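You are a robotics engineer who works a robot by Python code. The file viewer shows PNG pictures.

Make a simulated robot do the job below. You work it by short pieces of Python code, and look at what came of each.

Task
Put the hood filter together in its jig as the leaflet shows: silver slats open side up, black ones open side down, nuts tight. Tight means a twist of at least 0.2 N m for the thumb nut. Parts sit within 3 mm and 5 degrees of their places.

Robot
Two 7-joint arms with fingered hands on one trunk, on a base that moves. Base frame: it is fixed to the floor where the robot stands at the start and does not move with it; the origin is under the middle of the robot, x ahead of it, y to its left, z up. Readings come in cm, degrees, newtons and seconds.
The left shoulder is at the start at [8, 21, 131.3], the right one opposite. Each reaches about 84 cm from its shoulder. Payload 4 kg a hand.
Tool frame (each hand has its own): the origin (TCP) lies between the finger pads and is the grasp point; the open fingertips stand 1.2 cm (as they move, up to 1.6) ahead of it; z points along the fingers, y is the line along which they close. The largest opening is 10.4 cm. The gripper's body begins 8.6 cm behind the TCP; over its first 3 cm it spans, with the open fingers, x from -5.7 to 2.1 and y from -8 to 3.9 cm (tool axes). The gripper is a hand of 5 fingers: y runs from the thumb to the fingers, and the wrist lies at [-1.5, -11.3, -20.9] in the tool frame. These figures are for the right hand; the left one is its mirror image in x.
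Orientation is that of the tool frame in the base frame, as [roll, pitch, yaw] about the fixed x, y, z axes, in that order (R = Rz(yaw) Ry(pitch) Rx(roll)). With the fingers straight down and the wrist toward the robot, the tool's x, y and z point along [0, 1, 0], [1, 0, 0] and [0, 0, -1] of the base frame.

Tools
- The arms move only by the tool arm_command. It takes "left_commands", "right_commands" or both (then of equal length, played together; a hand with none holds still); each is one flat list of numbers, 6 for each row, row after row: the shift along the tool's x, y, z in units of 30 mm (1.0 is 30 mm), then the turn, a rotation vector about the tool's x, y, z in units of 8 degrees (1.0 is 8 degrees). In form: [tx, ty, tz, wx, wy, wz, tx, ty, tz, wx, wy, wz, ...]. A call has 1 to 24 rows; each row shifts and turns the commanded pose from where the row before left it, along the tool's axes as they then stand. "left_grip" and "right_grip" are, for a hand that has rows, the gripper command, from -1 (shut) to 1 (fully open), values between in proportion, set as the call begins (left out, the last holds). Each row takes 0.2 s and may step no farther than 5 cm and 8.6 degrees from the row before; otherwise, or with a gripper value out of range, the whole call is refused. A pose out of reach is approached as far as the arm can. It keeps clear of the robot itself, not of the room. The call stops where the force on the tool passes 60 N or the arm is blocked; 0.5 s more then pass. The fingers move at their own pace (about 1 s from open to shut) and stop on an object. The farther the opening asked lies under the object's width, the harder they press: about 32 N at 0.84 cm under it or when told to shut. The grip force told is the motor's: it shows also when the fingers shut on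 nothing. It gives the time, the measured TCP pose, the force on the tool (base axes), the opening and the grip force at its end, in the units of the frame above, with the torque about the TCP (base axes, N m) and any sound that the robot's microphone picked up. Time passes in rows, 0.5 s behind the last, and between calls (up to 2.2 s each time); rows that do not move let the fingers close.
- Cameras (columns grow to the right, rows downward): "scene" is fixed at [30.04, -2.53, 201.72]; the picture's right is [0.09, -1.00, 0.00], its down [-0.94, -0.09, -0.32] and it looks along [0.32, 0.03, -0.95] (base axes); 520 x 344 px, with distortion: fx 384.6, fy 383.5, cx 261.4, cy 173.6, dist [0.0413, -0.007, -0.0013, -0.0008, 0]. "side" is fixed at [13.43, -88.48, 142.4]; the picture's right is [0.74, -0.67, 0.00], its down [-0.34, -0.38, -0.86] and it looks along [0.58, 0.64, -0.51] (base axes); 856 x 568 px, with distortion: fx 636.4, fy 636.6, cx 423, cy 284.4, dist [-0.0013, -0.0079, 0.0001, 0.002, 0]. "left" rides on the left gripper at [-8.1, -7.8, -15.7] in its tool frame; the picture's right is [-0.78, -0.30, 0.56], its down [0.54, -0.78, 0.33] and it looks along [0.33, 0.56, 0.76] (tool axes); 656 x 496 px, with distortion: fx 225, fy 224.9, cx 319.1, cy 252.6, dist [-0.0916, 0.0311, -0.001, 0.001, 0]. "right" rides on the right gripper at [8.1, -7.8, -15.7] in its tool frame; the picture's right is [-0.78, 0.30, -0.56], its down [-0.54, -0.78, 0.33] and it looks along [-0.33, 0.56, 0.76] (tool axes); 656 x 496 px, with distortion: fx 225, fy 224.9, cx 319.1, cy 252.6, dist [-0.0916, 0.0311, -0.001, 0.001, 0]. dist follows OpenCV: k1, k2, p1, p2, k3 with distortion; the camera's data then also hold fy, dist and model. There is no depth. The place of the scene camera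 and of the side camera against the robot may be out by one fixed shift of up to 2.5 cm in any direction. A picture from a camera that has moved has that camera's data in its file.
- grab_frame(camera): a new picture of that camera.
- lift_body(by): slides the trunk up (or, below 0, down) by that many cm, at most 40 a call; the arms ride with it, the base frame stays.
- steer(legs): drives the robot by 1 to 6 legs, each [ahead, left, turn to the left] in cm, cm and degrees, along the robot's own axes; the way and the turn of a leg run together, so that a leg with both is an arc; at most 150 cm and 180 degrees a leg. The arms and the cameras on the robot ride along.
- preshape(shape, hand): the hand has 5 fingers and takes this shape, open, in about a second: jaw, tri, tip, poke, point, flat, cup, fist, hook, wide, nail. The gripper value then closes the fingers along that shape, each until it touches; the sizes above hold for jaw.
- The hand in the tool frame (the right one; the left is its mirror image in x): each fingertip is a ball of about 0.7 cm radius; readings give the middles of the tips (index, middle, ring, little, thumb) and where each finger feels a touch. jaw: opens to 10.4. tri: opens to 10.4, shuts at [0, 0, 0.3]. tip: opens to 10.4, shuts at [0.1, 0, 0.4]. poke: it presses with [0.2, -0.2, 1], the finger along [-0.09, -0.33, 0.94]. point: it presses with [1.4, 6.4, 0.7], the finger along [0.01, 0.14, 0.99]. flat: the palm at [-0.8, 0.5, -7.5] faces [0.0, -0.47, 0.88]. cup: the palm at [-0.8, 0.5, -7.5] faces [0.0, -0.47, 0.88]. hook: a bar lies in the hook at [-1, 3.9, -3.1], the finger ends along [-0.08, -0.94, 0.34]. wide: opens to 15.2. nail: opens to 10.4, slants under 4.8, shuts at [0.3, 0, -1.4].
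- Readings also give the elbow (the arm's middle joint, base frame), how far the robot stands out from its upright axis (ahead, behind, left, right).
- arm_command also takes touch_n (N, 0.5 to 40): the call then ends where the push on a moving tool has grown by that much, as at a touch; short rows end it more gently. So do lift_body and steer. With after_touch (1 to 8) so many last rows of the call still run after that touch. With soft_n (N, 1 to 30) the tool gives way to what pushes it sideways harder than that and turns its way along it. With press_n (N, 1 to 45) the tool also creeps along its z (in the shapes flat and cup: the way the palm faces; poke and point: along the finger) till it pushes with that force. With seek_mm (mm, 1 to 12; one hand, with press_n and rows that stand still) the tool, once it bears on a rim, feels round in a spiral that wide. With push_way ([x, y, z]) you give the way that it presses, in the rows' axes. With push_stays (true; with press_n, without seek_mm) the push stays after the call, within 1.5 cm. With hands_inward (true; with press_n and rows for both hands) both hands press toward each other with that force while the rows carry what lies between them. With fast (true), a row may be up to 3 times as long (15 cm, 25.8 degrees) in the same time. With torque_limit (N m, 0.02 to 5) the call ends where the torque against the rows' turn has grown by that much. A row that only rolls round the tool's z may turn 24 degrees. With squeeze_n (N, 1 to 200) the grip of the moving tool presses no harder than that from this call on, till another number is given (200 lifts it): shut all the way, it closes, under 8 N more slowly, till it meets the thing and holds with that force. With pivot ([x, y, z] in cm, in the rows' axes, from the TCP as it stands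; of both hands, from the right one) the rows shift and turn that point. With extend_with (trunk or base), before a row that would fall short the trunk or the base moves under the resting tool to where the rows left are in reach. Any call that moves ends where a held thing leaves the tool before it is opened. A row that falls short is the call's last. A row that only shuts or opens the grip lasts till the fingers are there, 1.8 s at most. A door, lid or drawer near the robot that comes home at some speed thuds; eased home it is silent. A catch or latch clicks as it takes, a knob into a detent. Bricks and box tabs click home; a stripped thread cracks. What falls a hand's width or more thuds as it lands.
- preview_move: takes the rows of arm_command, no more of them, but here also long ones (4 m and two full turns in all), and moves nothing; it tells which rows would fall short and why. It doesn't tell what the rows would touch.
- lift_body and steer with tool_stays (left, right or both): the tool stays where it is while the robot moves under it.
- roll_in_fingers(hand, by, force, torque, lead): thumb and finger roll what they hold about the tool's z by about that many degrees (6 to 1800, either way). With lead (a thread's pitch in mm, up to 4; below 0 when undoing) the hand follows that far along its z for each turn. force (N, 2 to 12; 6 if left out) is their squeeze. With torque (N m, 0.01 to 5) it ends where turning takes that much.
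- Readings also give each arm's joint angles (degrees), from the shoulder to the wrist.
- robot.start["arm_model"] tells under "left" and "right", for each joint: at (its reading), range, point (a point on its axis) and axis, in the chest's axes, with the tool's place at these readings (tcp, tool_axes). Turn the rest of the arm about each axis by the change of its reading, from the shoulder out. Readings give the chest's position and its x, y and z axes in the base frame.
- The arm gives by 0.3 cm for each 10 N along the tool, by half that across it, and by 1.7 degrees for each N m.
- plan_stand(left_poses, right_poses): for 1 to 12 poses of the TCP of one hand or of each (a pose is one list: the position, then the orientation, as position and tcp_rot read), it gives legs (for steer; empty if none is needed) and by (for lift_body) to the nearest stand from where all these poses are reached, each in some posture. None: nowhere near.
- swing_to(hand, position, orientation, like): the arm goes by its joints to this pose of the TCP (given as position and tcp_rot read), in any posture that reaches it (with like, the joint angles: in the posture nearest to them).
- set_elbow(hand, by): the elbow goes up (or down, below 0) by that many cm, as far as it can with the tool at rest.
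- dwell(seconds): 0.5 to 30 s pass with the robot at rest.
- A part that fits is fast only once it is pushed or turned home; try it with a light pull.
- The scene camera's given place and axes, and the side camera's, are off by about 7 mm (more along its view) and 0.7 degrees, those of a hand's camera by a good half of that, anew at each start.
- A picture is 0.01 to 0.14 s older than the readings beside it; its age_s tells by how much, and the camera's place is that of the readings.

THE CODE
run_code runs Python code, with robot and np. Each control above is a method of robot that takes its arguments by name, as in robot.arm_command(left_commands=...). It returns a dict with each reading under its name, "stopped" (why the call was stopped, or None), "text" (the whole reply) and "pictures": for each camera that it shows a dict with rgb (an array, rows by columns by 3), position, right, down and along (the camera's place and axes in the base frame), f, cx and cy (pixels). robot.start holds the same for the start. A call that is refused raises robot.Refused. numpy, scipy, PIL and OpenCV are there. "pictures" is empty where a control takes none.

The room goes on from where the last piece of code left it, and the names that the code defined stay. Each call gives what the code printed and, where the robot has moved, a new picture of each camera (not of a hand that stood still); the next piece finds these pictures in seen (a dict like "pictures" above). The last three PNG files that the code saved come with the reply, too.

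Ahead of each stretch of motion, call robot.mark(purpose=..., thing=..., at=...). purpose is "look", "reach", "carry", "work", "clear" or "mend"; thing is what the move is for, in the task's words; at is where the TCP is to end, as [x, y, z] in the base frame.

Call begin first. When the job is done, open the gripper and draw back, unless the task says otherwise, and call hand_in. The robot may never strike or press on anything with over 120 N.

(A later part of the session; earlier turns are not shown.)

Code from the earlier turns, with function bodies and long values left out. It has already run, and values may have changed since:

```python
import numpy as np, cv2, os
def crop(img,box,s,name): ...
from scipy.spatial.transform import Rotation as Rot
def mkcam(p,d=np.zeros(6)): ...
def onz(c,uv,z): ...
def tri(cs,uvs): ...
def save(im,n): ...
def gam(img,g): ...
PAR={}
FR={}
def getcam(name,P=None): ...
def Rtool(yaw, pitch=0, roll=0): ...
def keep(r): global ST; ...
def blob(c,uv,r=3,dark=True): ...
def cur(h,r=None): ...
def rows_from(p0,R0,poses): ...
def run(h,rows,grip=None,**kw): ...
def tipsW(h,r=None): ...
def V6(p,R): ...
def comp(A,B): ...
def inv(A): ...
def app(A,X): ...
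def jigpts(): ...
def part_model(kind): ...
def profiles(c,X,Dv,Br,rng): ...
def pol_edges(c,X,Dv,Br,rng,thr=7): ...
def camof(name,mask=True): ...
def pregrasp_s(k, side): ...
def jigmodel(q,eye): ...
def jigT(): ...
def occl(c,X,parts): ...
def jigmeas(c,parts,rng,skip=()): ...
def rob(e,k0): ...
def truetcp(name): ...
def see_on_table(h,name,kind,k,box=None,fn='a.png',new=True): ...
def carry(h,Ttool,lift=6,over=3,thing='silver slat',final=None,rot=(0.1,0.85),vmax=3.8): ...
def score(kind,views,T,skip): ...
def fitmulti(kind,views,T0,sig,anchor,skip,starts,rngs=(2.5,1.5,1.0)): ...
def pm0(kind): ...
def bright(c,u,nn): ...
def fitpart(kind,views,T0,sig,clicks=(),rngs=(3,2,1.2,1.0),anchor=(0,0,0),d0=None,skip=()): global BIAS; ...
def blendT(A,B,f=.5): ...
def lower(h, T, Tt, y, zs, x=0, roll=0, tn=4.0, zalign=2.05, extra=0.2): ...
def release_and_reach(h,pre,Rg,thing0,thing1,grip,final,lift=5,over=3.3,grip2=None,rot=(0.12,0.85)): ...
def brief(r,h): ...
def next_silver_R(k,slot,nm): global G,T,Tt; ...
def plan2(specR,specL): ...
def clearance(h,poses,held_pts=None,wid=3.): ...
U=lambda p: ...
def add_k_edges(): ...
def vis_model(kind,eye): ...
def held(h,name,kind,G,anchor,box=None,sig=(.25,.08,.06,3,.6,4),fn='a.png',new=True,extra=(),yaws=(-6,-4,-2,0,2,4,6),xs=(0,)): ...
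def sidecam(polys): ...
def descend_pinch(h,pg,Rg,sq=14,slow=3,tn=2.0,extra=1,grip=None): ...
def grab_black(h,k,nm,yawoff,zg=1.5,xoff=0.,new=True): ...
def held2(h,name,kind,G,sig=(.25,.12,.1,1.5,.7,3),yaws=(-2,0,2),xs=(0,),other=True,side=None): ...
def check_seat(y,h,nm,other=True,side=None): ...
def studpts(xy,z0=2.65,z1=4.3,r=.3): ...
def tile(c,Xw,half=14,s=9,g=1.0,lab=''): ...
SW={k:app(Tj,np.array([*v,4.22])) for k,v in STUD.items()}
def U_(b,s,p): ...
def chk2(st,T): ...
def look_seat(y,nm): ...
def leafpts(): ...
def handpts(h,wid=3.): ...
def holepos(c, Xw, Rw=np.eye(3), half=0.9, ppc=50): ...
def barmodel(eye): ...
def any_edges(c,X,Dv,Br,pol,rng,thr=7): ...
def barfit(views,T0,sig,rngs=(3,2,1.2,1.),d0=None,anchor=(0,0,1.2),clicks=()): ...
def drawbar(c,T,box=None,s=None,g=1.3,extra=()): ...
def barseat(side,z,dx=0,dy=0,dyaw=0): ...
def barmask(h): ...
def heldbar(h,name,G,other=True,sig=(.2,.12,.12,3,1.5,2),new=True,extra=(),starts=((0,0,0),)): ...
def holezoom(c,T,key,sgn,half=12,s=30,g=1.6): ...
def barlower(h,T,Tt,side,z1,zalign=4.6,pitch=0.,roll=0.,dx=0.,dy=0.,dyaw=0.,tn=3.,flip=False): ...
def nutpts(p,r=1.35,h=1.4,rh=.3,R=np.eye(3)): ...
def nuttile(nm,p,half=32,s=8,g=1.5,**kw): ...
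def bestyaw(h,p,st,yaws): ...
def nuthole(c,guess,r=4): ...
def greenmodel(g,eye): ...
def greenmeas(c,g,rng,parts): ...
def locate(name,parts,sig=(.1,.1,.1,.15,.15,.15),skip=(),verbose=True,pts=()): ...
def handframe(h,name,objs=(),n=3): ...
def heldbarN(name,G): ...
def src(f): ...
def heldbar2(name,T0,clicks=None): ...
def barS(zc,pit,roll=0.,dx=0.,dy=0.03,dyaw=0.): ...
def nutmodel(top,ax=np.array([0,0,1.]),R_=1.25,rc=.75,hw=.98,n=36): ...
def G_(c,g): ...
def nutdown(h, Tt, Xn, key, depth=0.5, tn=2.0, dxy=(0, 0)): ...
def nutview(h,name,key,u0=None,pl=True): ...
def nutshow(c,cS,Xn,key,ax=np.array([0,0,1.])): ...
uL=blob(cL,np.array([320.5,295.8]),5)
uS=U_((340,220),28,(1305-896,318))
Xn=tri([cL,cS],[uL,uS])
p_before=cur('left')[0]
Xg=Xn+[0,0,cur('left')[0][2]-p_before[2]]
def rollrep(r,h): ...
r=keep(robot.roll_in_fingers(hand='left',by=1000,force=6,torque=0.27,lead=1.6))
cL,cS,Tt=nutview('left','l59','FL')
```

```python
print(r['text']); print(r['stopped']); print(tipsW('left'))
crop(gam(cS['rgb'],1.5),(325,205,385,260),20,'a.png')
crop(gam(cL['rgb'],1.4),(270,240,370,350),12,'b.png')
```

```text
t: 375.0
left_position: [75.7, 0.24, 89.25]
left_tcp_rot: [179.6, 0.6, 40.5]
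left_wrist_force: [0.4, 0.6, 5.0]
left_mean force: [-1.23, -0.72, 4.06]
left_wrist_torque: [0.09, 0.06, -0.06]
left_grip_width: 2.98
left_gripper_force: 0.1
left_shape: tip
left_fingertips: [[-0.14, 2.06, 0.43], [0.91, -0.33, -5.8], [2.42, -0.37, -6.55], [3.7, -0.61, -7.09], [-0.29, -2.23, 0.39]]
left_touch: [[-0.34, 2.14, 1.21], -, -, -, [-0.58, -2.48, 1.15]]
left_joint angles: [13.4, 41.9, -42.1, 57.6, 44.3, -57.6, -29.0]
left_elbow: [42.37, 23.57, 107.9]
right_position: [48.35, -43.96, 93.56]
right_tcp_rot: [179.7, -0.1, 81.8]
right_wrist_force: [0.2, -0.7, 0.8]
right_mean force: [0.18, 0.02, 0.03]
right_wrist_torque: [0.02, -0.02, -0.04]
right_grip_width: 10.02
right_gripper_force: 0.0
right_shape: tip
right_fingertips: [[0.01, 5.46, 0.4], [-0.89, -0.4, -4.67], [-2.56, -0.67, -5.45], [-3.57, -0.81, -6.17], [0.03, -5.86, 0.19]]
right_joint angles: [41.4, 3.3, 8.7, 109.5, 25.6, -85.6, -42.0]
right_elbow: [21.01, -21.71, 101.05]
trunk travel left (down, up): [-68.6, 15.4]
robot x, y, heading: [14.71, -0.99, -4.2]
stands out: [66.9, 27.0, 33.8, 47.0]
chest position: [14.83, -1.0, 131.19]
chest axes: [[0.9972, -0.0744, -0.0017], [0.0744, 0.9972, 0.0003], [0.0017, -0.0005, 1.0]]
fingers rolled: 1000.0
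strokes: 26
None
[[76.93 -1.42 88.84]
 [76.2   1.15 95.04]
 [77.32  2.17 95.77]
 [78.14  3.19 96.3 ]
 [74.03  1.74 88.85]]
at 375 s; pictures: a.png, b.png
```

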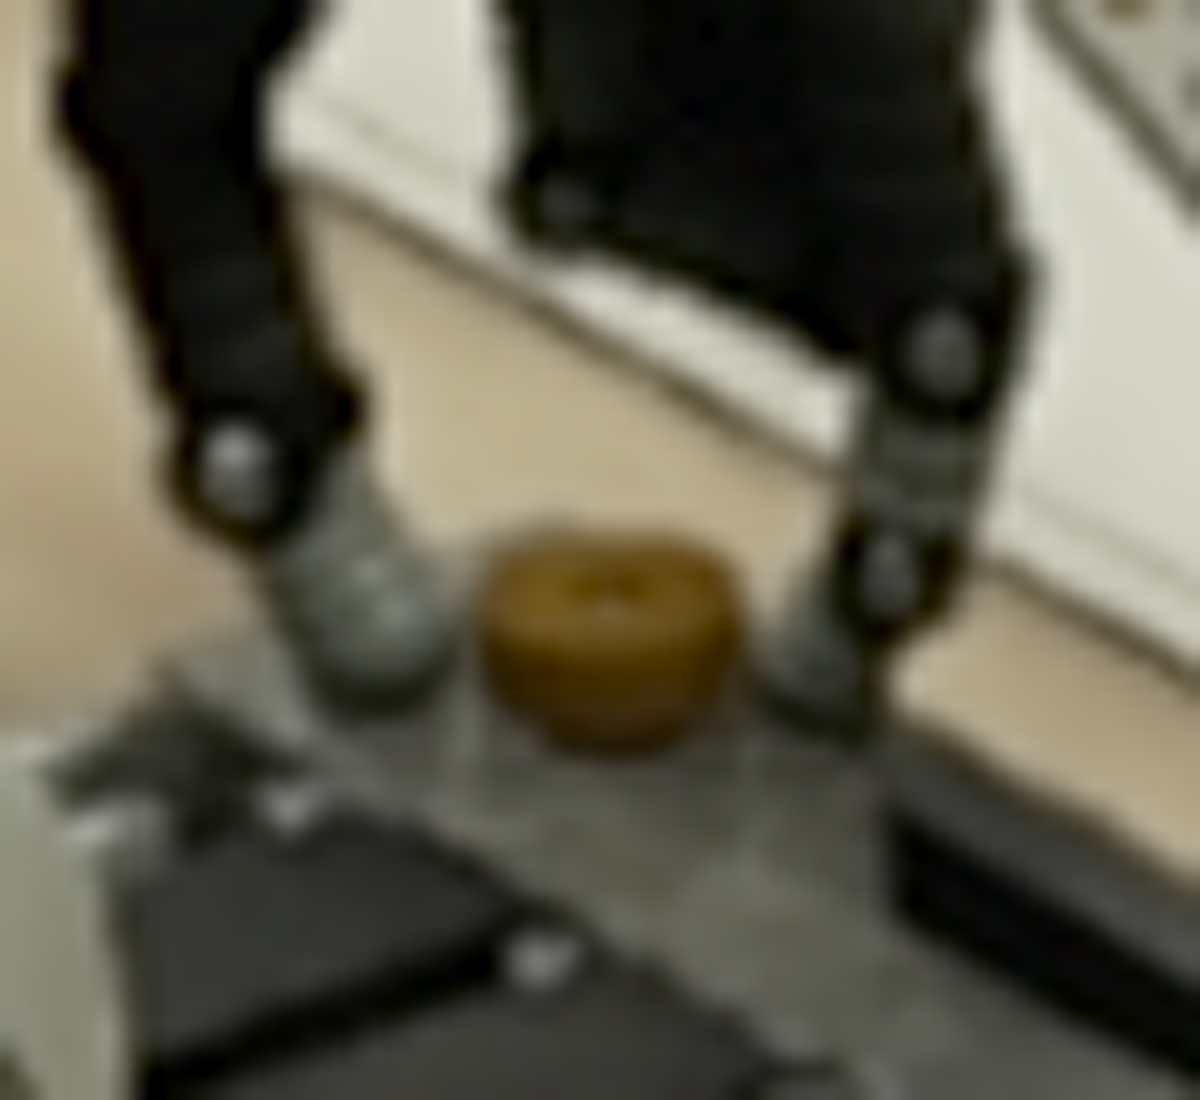

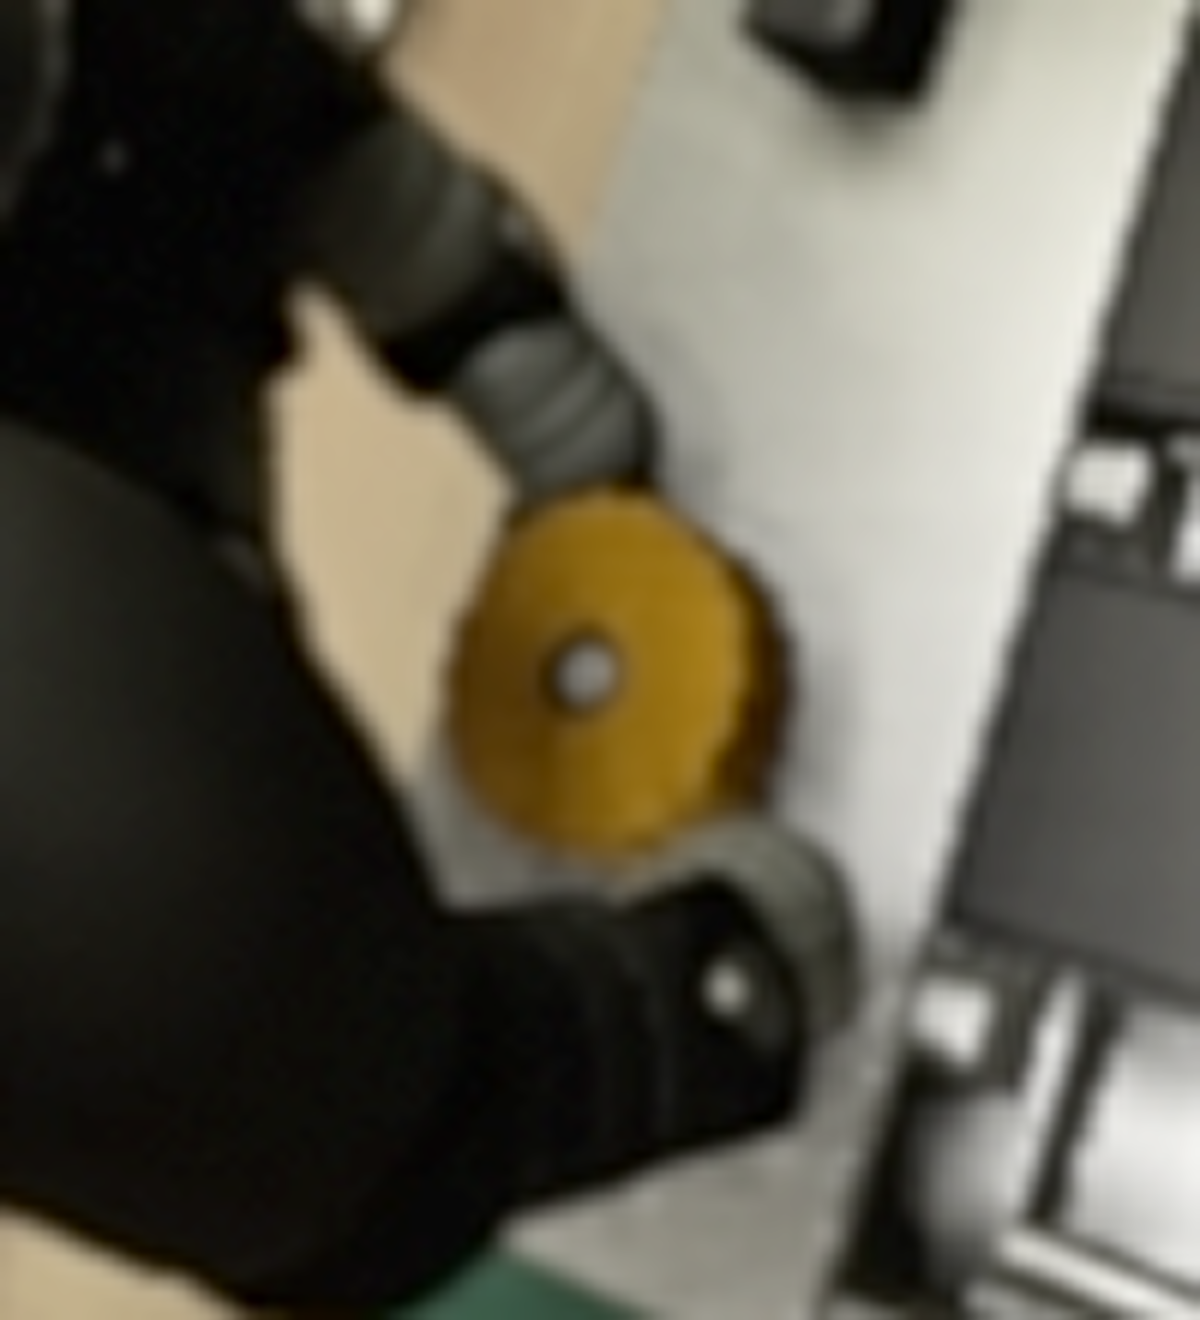

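```python
robot.mark(purpose='work',thing='thumb nut',at=[75.7,0.3,89.45])
r=run('left',[0,0,-0.22/3,0,0,0])
r=keep(robot.roll_in_fingers(hand='left',by=540,force=8,torque=0.27,lead=0.3)); rollrep(r,'left'); print(r['stopped'], r.get('left_touch'), r.get('left_mean force'))
cL,cS,Tt=nutview('left','l60','FL'); print(V6(*Tt))
save(nutshow(cL,cS,SW['FL']+[0,0,.05],'FL'),'a.png')
```

```text
t 375.8 left [75.71  0.22 89.5 ] [179.6, 0.5, 40.5] F [0.5, 0.3, 0.3] w 2.84 gf 0.1 q [ 13  42 -42  58  44 -58 -29] | stop: 
['t: 440.4', 'fingers rolled: 540.0', 'strokes: 14'] [74.87, 0.94, 89.38] [-179.8, 1.3, 81.5] [0.0, 0.3, 1.0] [0.01, 0.02, -0.02] 5.11
None None [0.76, 2.84, -0.32]
locate l60 [-0.06  0.02 -0.02 -0.02 -0.05  0.02] n 28 0 med 0.07 None
[  74.87    1.01   89.43 -179.8     1.25   81.51]
(np.int64(298), np.int64(259), np.int64(354), np.int64(315)) 16
(np.int64(339), np.int64(222), np.int64(371), np.int64(254)) 28
at 440 s; pictures: scene, left, side, a.png
```

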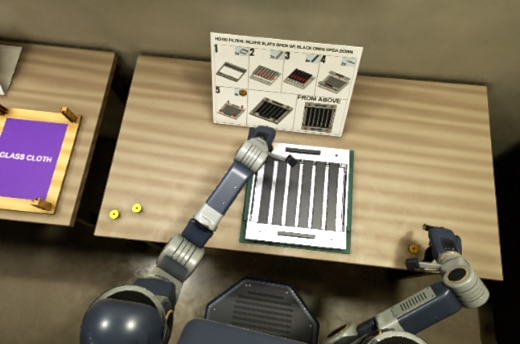

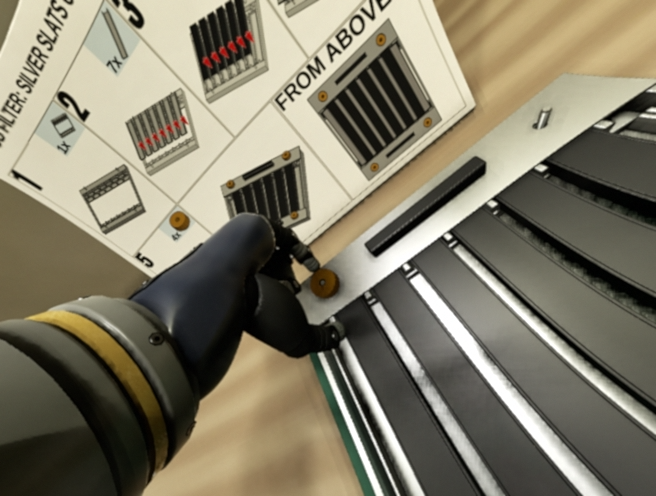

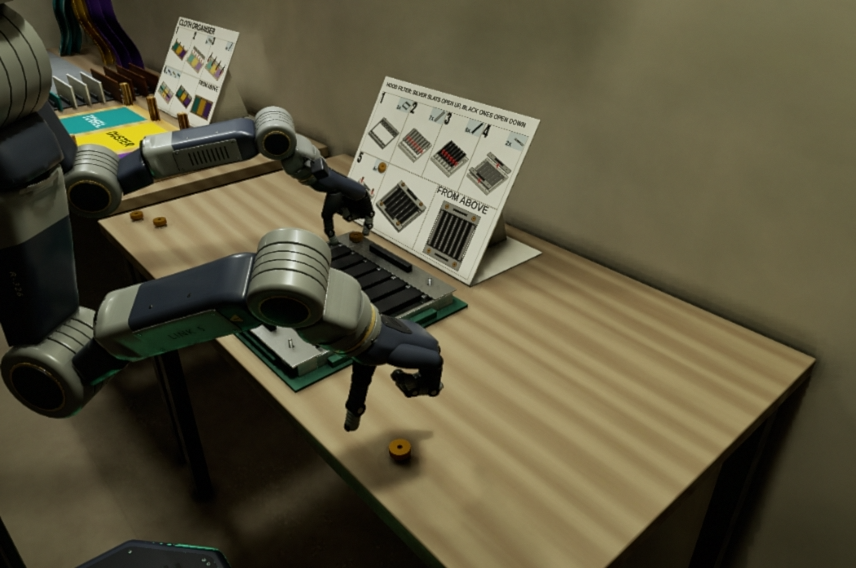

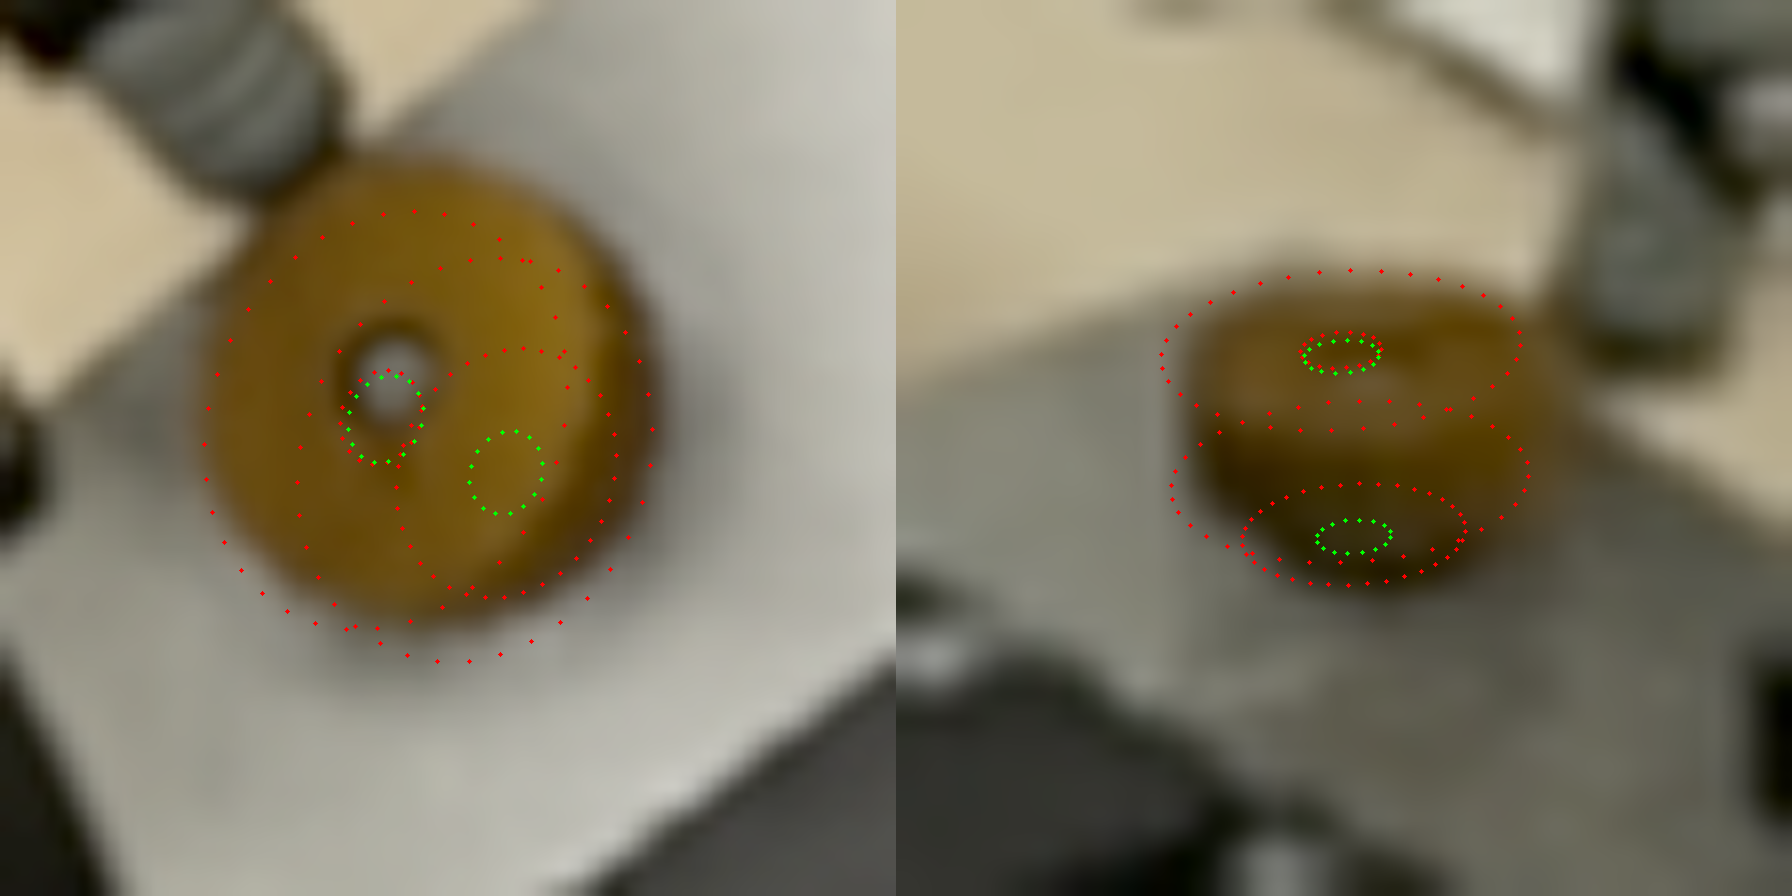

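```python
print(r['text']); print({k:v for k,v in r.items() if k not in('text','pictures') and not k.startswith(('left','right'))})
c55=getcam('l55s'); c60=getcam('l60s'); c59=getcam('l59s')
b=(240,220,480,400)
def cr_(img,b,s): return cv2.resize(img[b[1]:b[3],b[0]:b[2]],None,fx=s,fy=s,interpolation=cv2.INTER_CUBIC)
d1=np.clip(128+4*(c59['rgb'].astype(int)-c55['rgb']),0,255).astype(np.uint8); d2=np.clip(128+4*(c60['rgb'].astype(int)-c59['rgb']),0,255).astype(np.uint8)
save(np.vstack([cr_(d1,b,4),cr_(d2,b,4)]),'a.png')
save(cr_(gam(c60['rgb'],1.4),b,6),'b.png')
save(cr_(gam(cL['rgb'],1.2),(260,60,656,496),3),'c.png')
```

```text
t: 440.4
left_position: [74.87, 0.94, 89.38]
left_tcp_rot: [-179.8, 1.3, 81.5]
left_wrist_force: [0.0, 0.3, 1.0]
left_mean force: [0.76, 2.84, -0.32]
left_wrist_torque: [0.01, 0.02, -0.02]
left_grip_width: 5.11
left_gripper_force: 0.1
left_shape: tip
left_fingertips: [[-0.01, 3.3, 0.39], [0.82, -0.44, -4.78], [2.49, -0.7, -5.47], [3.64, -0.82, -6.22], [0.07, -3.34, 0.26]]
left_joint angles: [1.4, 31.6, -28.6, 69.4, 1.5, -62.6, 24.0]
left_elbow: [38.45, 19.6, 104.67]
right_position: [48.38, -43.99, 93.55]
right_tcp_rot: [179.7, -0.1, 81.8]
right_wrist_force: [-0.3, -0.7, 0.6]
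right_mean force: [0.11, -0.21, -0.02]
right_wrist_torque: [-0.02, 0.02, 0.0]
right_grip_width: 10.02
right_gripper_force: 0.0
right_shape: tip
right_fingertips: [[0.01, 5.46, 0.4], [-0.89, -0.4, -4.67], [-2.56, -0.67, -5.45], [-3.57, -0.81, -6.17], [0.03, -5.86, 0.19]]
right_joint angles: [41.4, 3.3, 8.7, 109.5, 25.7, -85.6, -42.0]
right_elbow: [21.24, -21.88, 101.13]
trunk travel left (down, up): [-68.6, 15.4]
robot x, y, heading: [14.7, -0.99, -4.2]
stands out: [65.2, 27.0, 28.8, 47.0]
chest position: [14.88, -1.03, 131.19]
chest axes: [[0.9972, -0.0744, -0.0021], [0.0744, 0.9972, 0.0005], [0.0021, -0.0007, 1.0]]
fingers rolled: 540.0
strokes: 14
{'stopped': None, 't': 440.4, 'trunk travel left (down, up)': [-68.6, 15.4], 'robot x, y, heading': [14.7, -0.99, -4.2], 'stands out': [65.2, 27.0, 28.8, 47.0], 'chest position': [14.88, -1.03, 131.19], 'chest axes': [[0.9972, -0.0744, -0.0021], [0.0744, 0.9972, 0.0005], [0.0021, -0.0007, 1.0]], 'fingers rolled': 540.0, 'strokes': 14}
at 440 s; pictures: a.png, b.png, c.png
```

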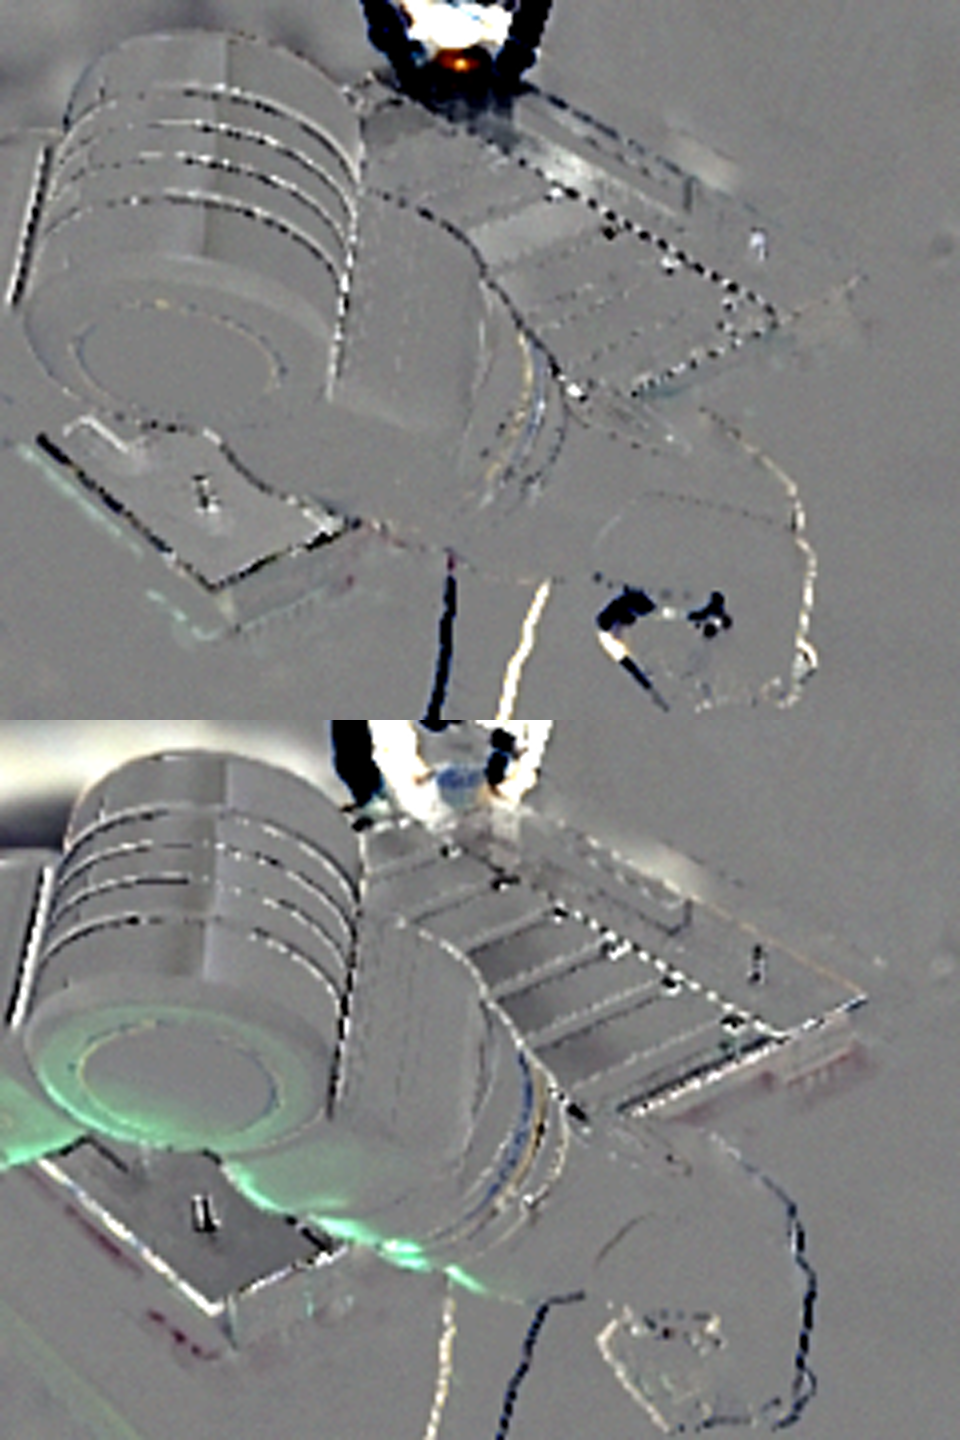

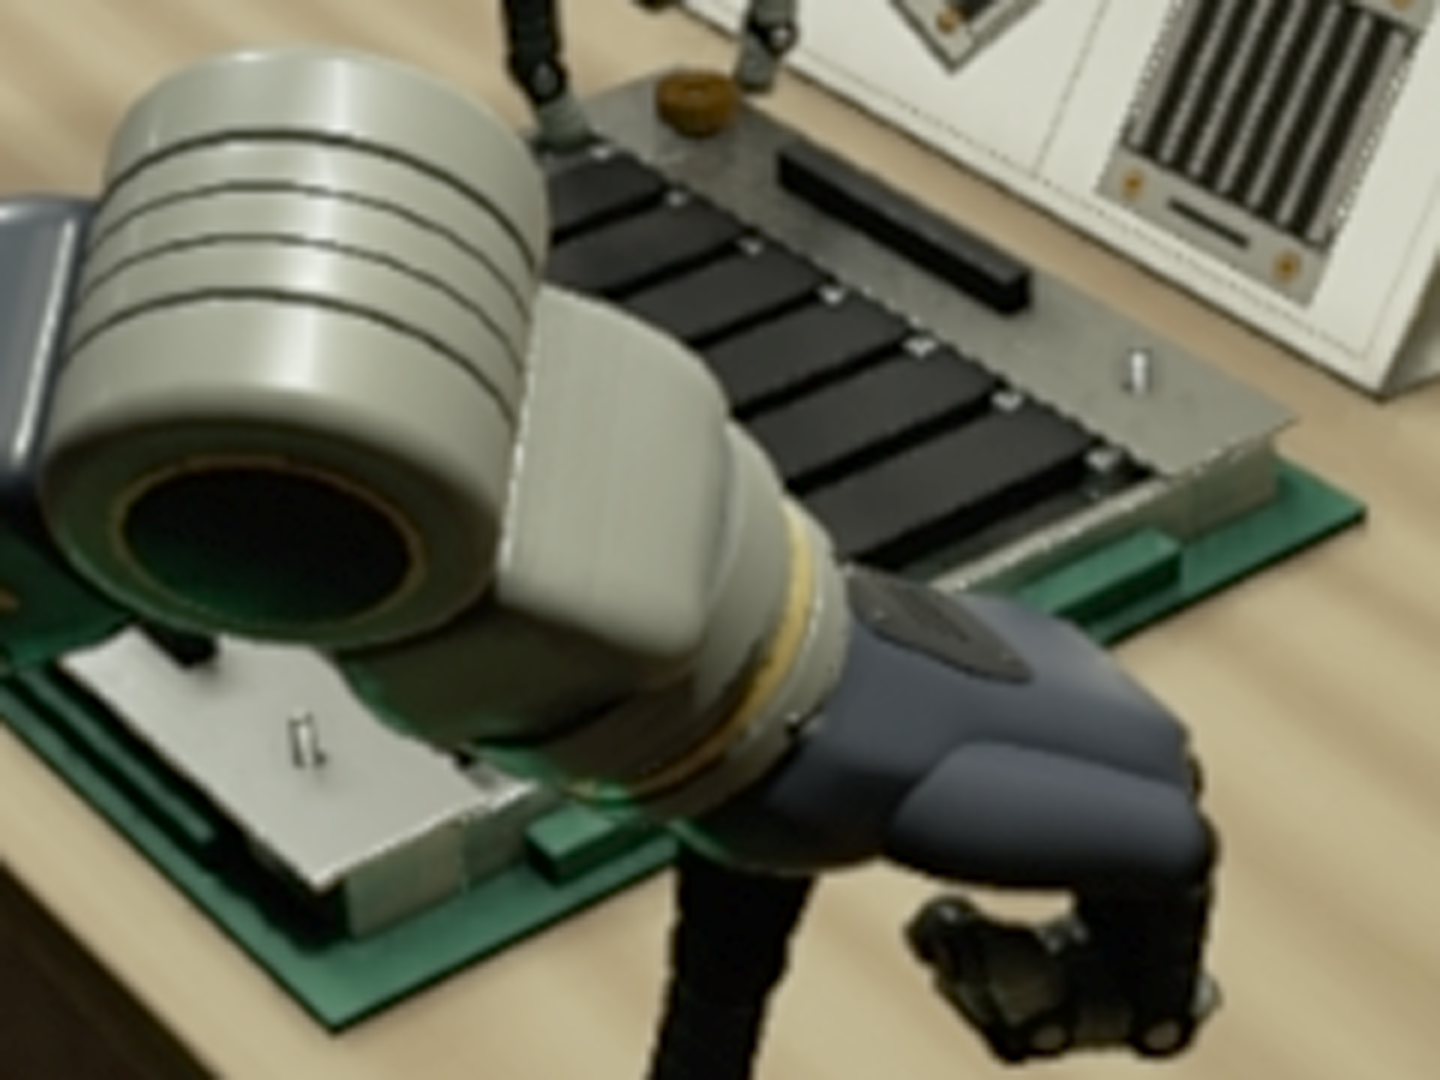

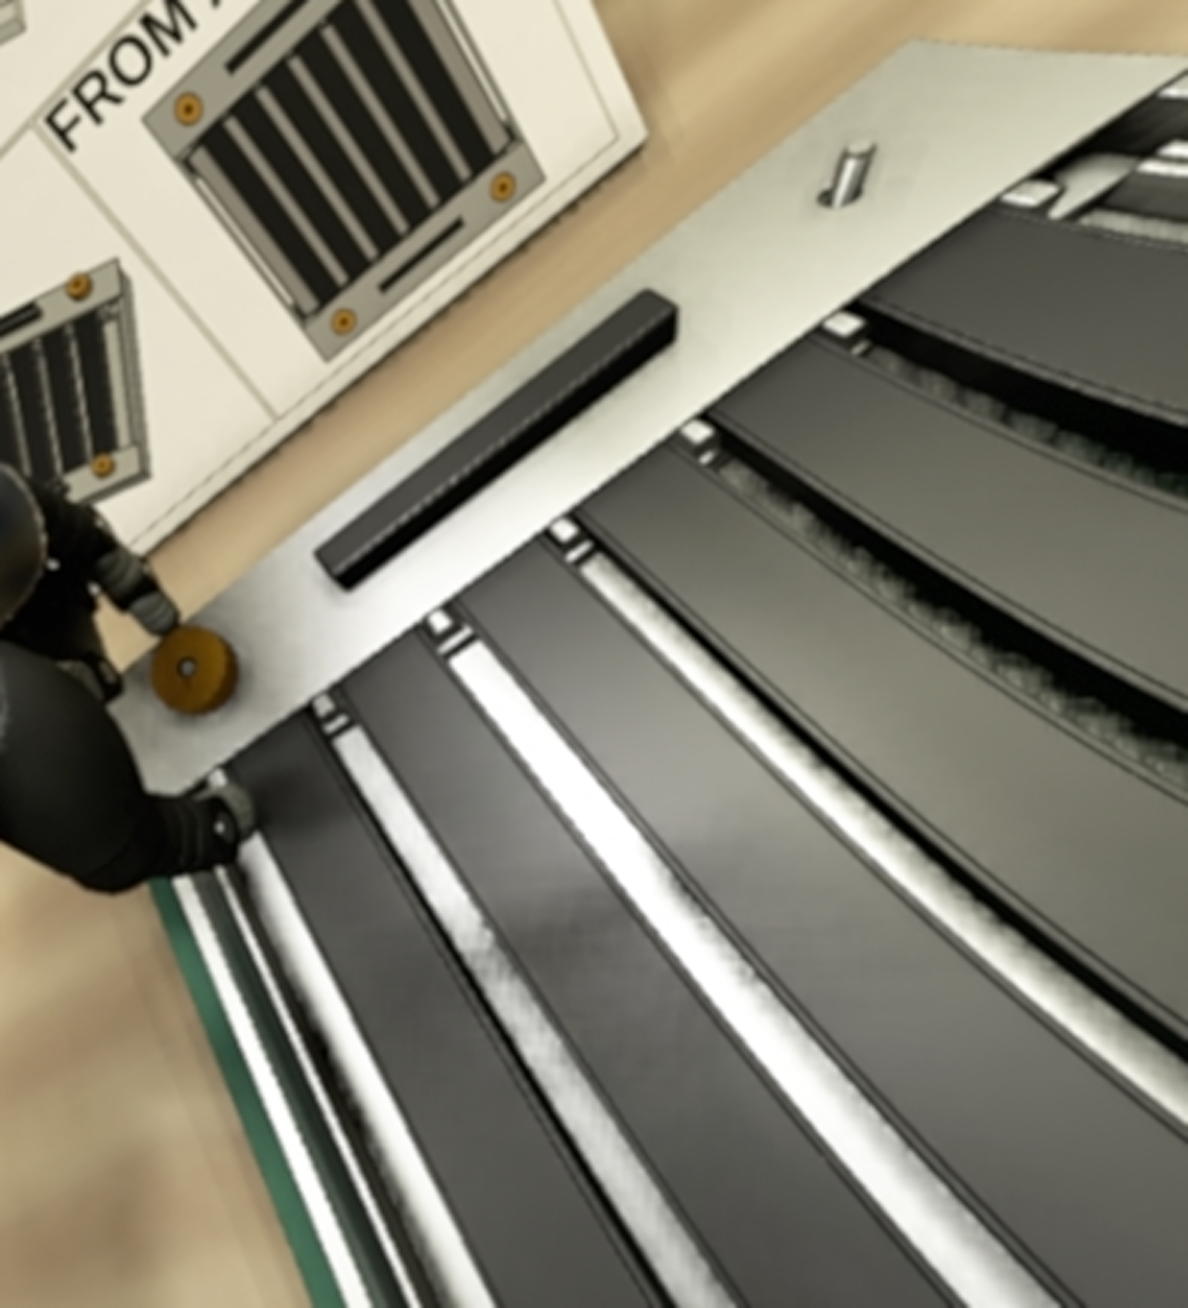

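```python
F_=FR['l60']; c0=mkcam(F_['pic'],PAR['left'])
uL=blob(c0,U_((298,259),16,(392,380)),3,dark=False); print(uL)
uS=U_((339,222),28,(1378-896,368))
print('nut from hand cam (raw pose), z=89.21:',onz(c0,uL,89.21),' located:',onz(cL,uL,89.21),' tri',tri([cL,cS],[uL,uS]))
print(cur('left')[0],F_['tcp'][0],F_['pic']['position'])
# camera in the tool frame, from the mean over earlier frames
def camtool(h):
    Ps=[];Rs=[]
    for n,F in FR.items():
        if F['cam']==h and 'tcp' in F:
            c=mkcam(F['pic'],PAR[h]); p,R=comp(inv(F['tcp']),(c['t'],c['R'])); Ps.append(p);Rs.append(R)
    Ps=np.array(Ps); print(h,len(Ps),np.median(Ps,0),Ps.std(0)); return np.median(Ps,0),Rot.from_matrix(np.array(Rs)).mean().as_matrix()
CT={h:camtool(h) for h in('left','right')}
def toolcam(h,pic):
    c=dict(mkcam(pic,PAR[h])); c['t'],c['R']=CT[h]; return c
for nm in('l55','l56','l57','l58','l59','l60'):
    F=FR[nm]; c=mkcam(F['pic'],PAR['left']); print(nm,comp(inv(F['tcp']),(c['t'],c['R']))[0])
ct=toolcam('left',F_['pic'])
for z in(0.05,0.15,0.25): print(z,onz(ct,uL,z),onz(ct,np.array([320.19,296.03]),z))
```

```text
[322.31 282.15]
nut from hand cam (raw pose), z=89.21: [75.75  0.36 89.21]  located: [75.79  0.45 89.21]  tri [75.84  0.49 89.1 ]
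[74.87  0.94 89.38] [74.87  0.94 89.38] [ 66.01  -5.52 105.31]
left 56 [ -8.51  -8.12 -16.21] [0.08 0.1  0.08]
right 62 [  8.27  -7.96 -15.42] [0.08 0.08 0.08]
l55 [ -8.57  -8.17 -16.21]
l56 [ -8.39  -8.34 -16.29]
l57 [ -8.44  -8.22 -16.18]
l58 [ -8.33  -7.96 -16.07]
l59 [ -8.58  -8.32 -16.12]
l60 [ -8.34  -8.17 -16.22]
0.05 [-0.7   0.9   0.05] [-0.06 -0.17  0.05]
0.15 [-0.65  0.95  0.15] [-0.   -0.12  0.15]
0.25 [-0.6   1.01  0.25] [ 0.05 -0.07  0.25]
at 440 s; pictures: none, as the robot has not moved
```

```python
def truetcp2(name):
    c=getcam(name); return comp((c['t'],c['R']),inv(CT[FR[name]['cam']]))
Tt=truetcp2('l60'); Xn=app(Tt,onz(ct,uL,0.2)); print(V6(*Tt),Xn)
R1=Rtool(81.5); A=(Xn-R1@np.array([0,-0.12,0.2]),R1); print(V6(*A))
robot.mark(purpose='mend',thing='thumb nut',at=A[0].round(1).tolist())
r=run('left',rows_from(Tt[0],Tt[1],[blendT(Tt,A,f) for f in(.3,.7,1)]),touch_n=4)
r=run('left',[0]*6,-1,squeeze_n=28); print(r['left_fingertips'],r['left_wrist_torque'])
c=handframe('left','l61',[],4); crop(gam(c['rgb'],1.4),(270,240,370,350),10,'b.png')
```

```text
[  74.88    1.19   89.46 -179.89    1.17   81.5 ] [75.75  0.42 89.27]
[ 75.87   0.41  89.47 180.     0.    81.5 ]
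t 441.4 left [75.88  0.12 89.35] [-179.6, 0.4, 81.5] F [0.2, 0.8, -1.0] w 5.11 gf 0.1 q [  0  34 -29  65   1 -62  25] | stop: 
t 443.1 left [75.91  0.24 89.34] [-179.6, 0.4, 81.5] F [0.4, -0.3, 0.5] w 1.82 gf 28.0 q [  0  34 -29  66   1 -62  25] | stop: 
      ['left_mean force: [0.22, -0.12, 0.18]', 'left_touch: [[-0.03, 1.06, 0.43], -, -, -, [-0.1, -1.43, 0.38]]']
[[-0.04, 1.44, 0.46], [0.78, -0.34, -5.1], [2.52, -0.72, -5.84], [3.57, -0.85, -6.53], [-0.08, -1.91, 0.31]] [0.0, -0.05, 0.04]
at 443 s; pictures: scene, left, side, b.png
```

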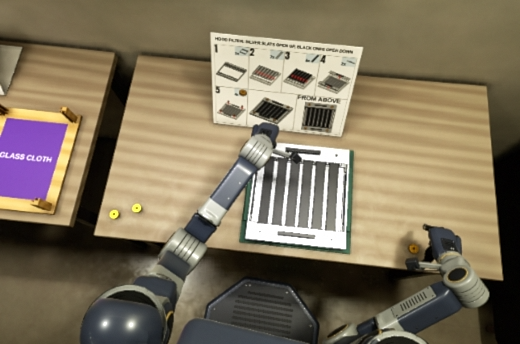

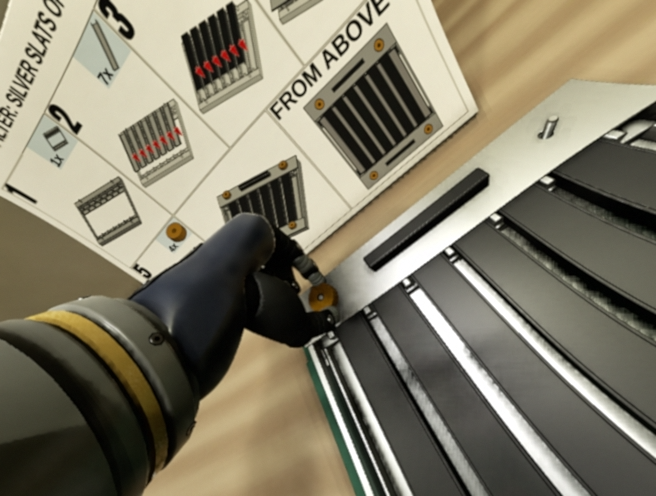

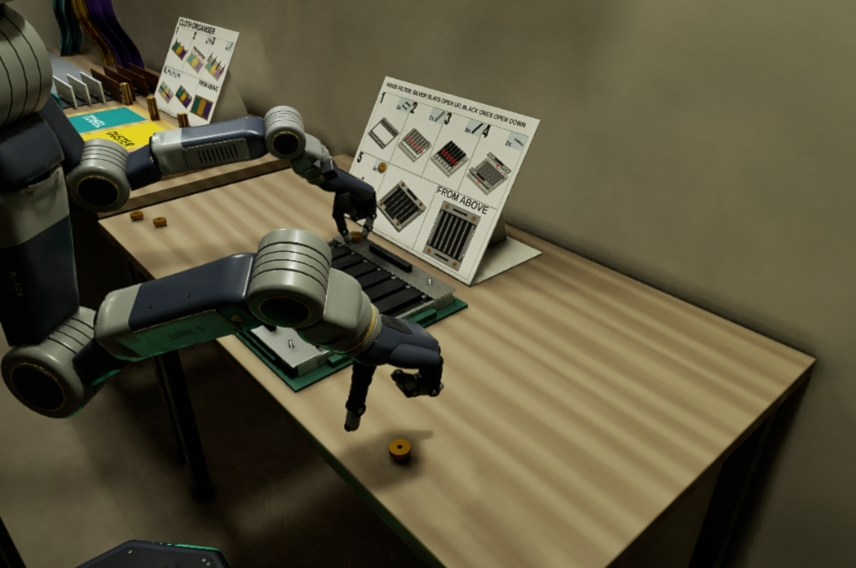

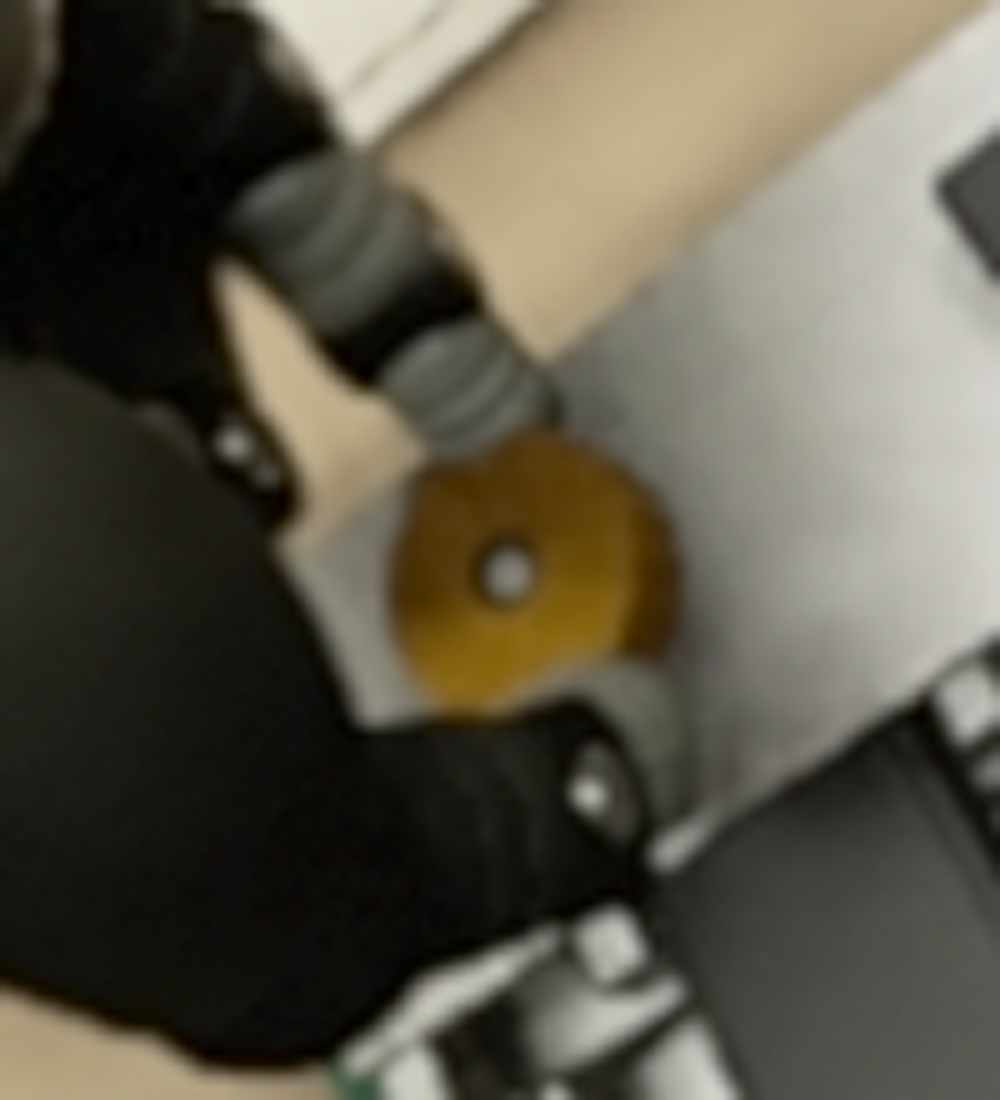

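```python
def tq(r,h): print('  rot',r[h+'_tcp_rot'],'tq',r[h+'_wrist_torque'],'F',r[h+'_wrist_force'],'tips',r[h+'_fingertips'][0],r[h+'_fingertips'][4],'touch',r.get(h+'_touch'),'|',r['stopped'])
robot.mark(purpose='work',thing='thumb nut',at=[75.9,0.3,89.35])
r=run('left',[0,0,0,0,0,0.5]*6,torque_limit=0.26,pivot=[-0.06,-0.19,0]); tq(r,'left')
c=handframe('left','l62',[],4); crop(gam(c['rgb'],1.4),(270,240,370,350),10,'b.png')
fr=robot.grab_frame(camera='left'); print([k for k in fr.keys()], fr['text'][:300])
```

```text
t 444.8 left [75.81 -0.13 89.31] [-180.0, 0.5, 57.5] F [-1.6, -2.4, 0.3] w 1.55 gf 28.3 q [  6  36 -30  63  23 -58  -8] | stop: 
      ['left_touch: [[0.03, 1.08, 0.37], -, -, -, [-0.23, -1.37, 0.26]]']
  rot [-180.0, 0.5, 57.5] tq [-0.04, -0.02, 0.18] F [-1.6, -2.4, 0.3] tips [-0.12, 1.38, 0.4] [-0.47, -1.8, 0.29] touch [[0.03, 1.08, 0.37], None, None, None, [-0.23, -1.37, 0.26]] | None
['stopped', 'text', 'taken', 'pictures'] taken
at 445 s; pictures: scene, left, side, b.png
```

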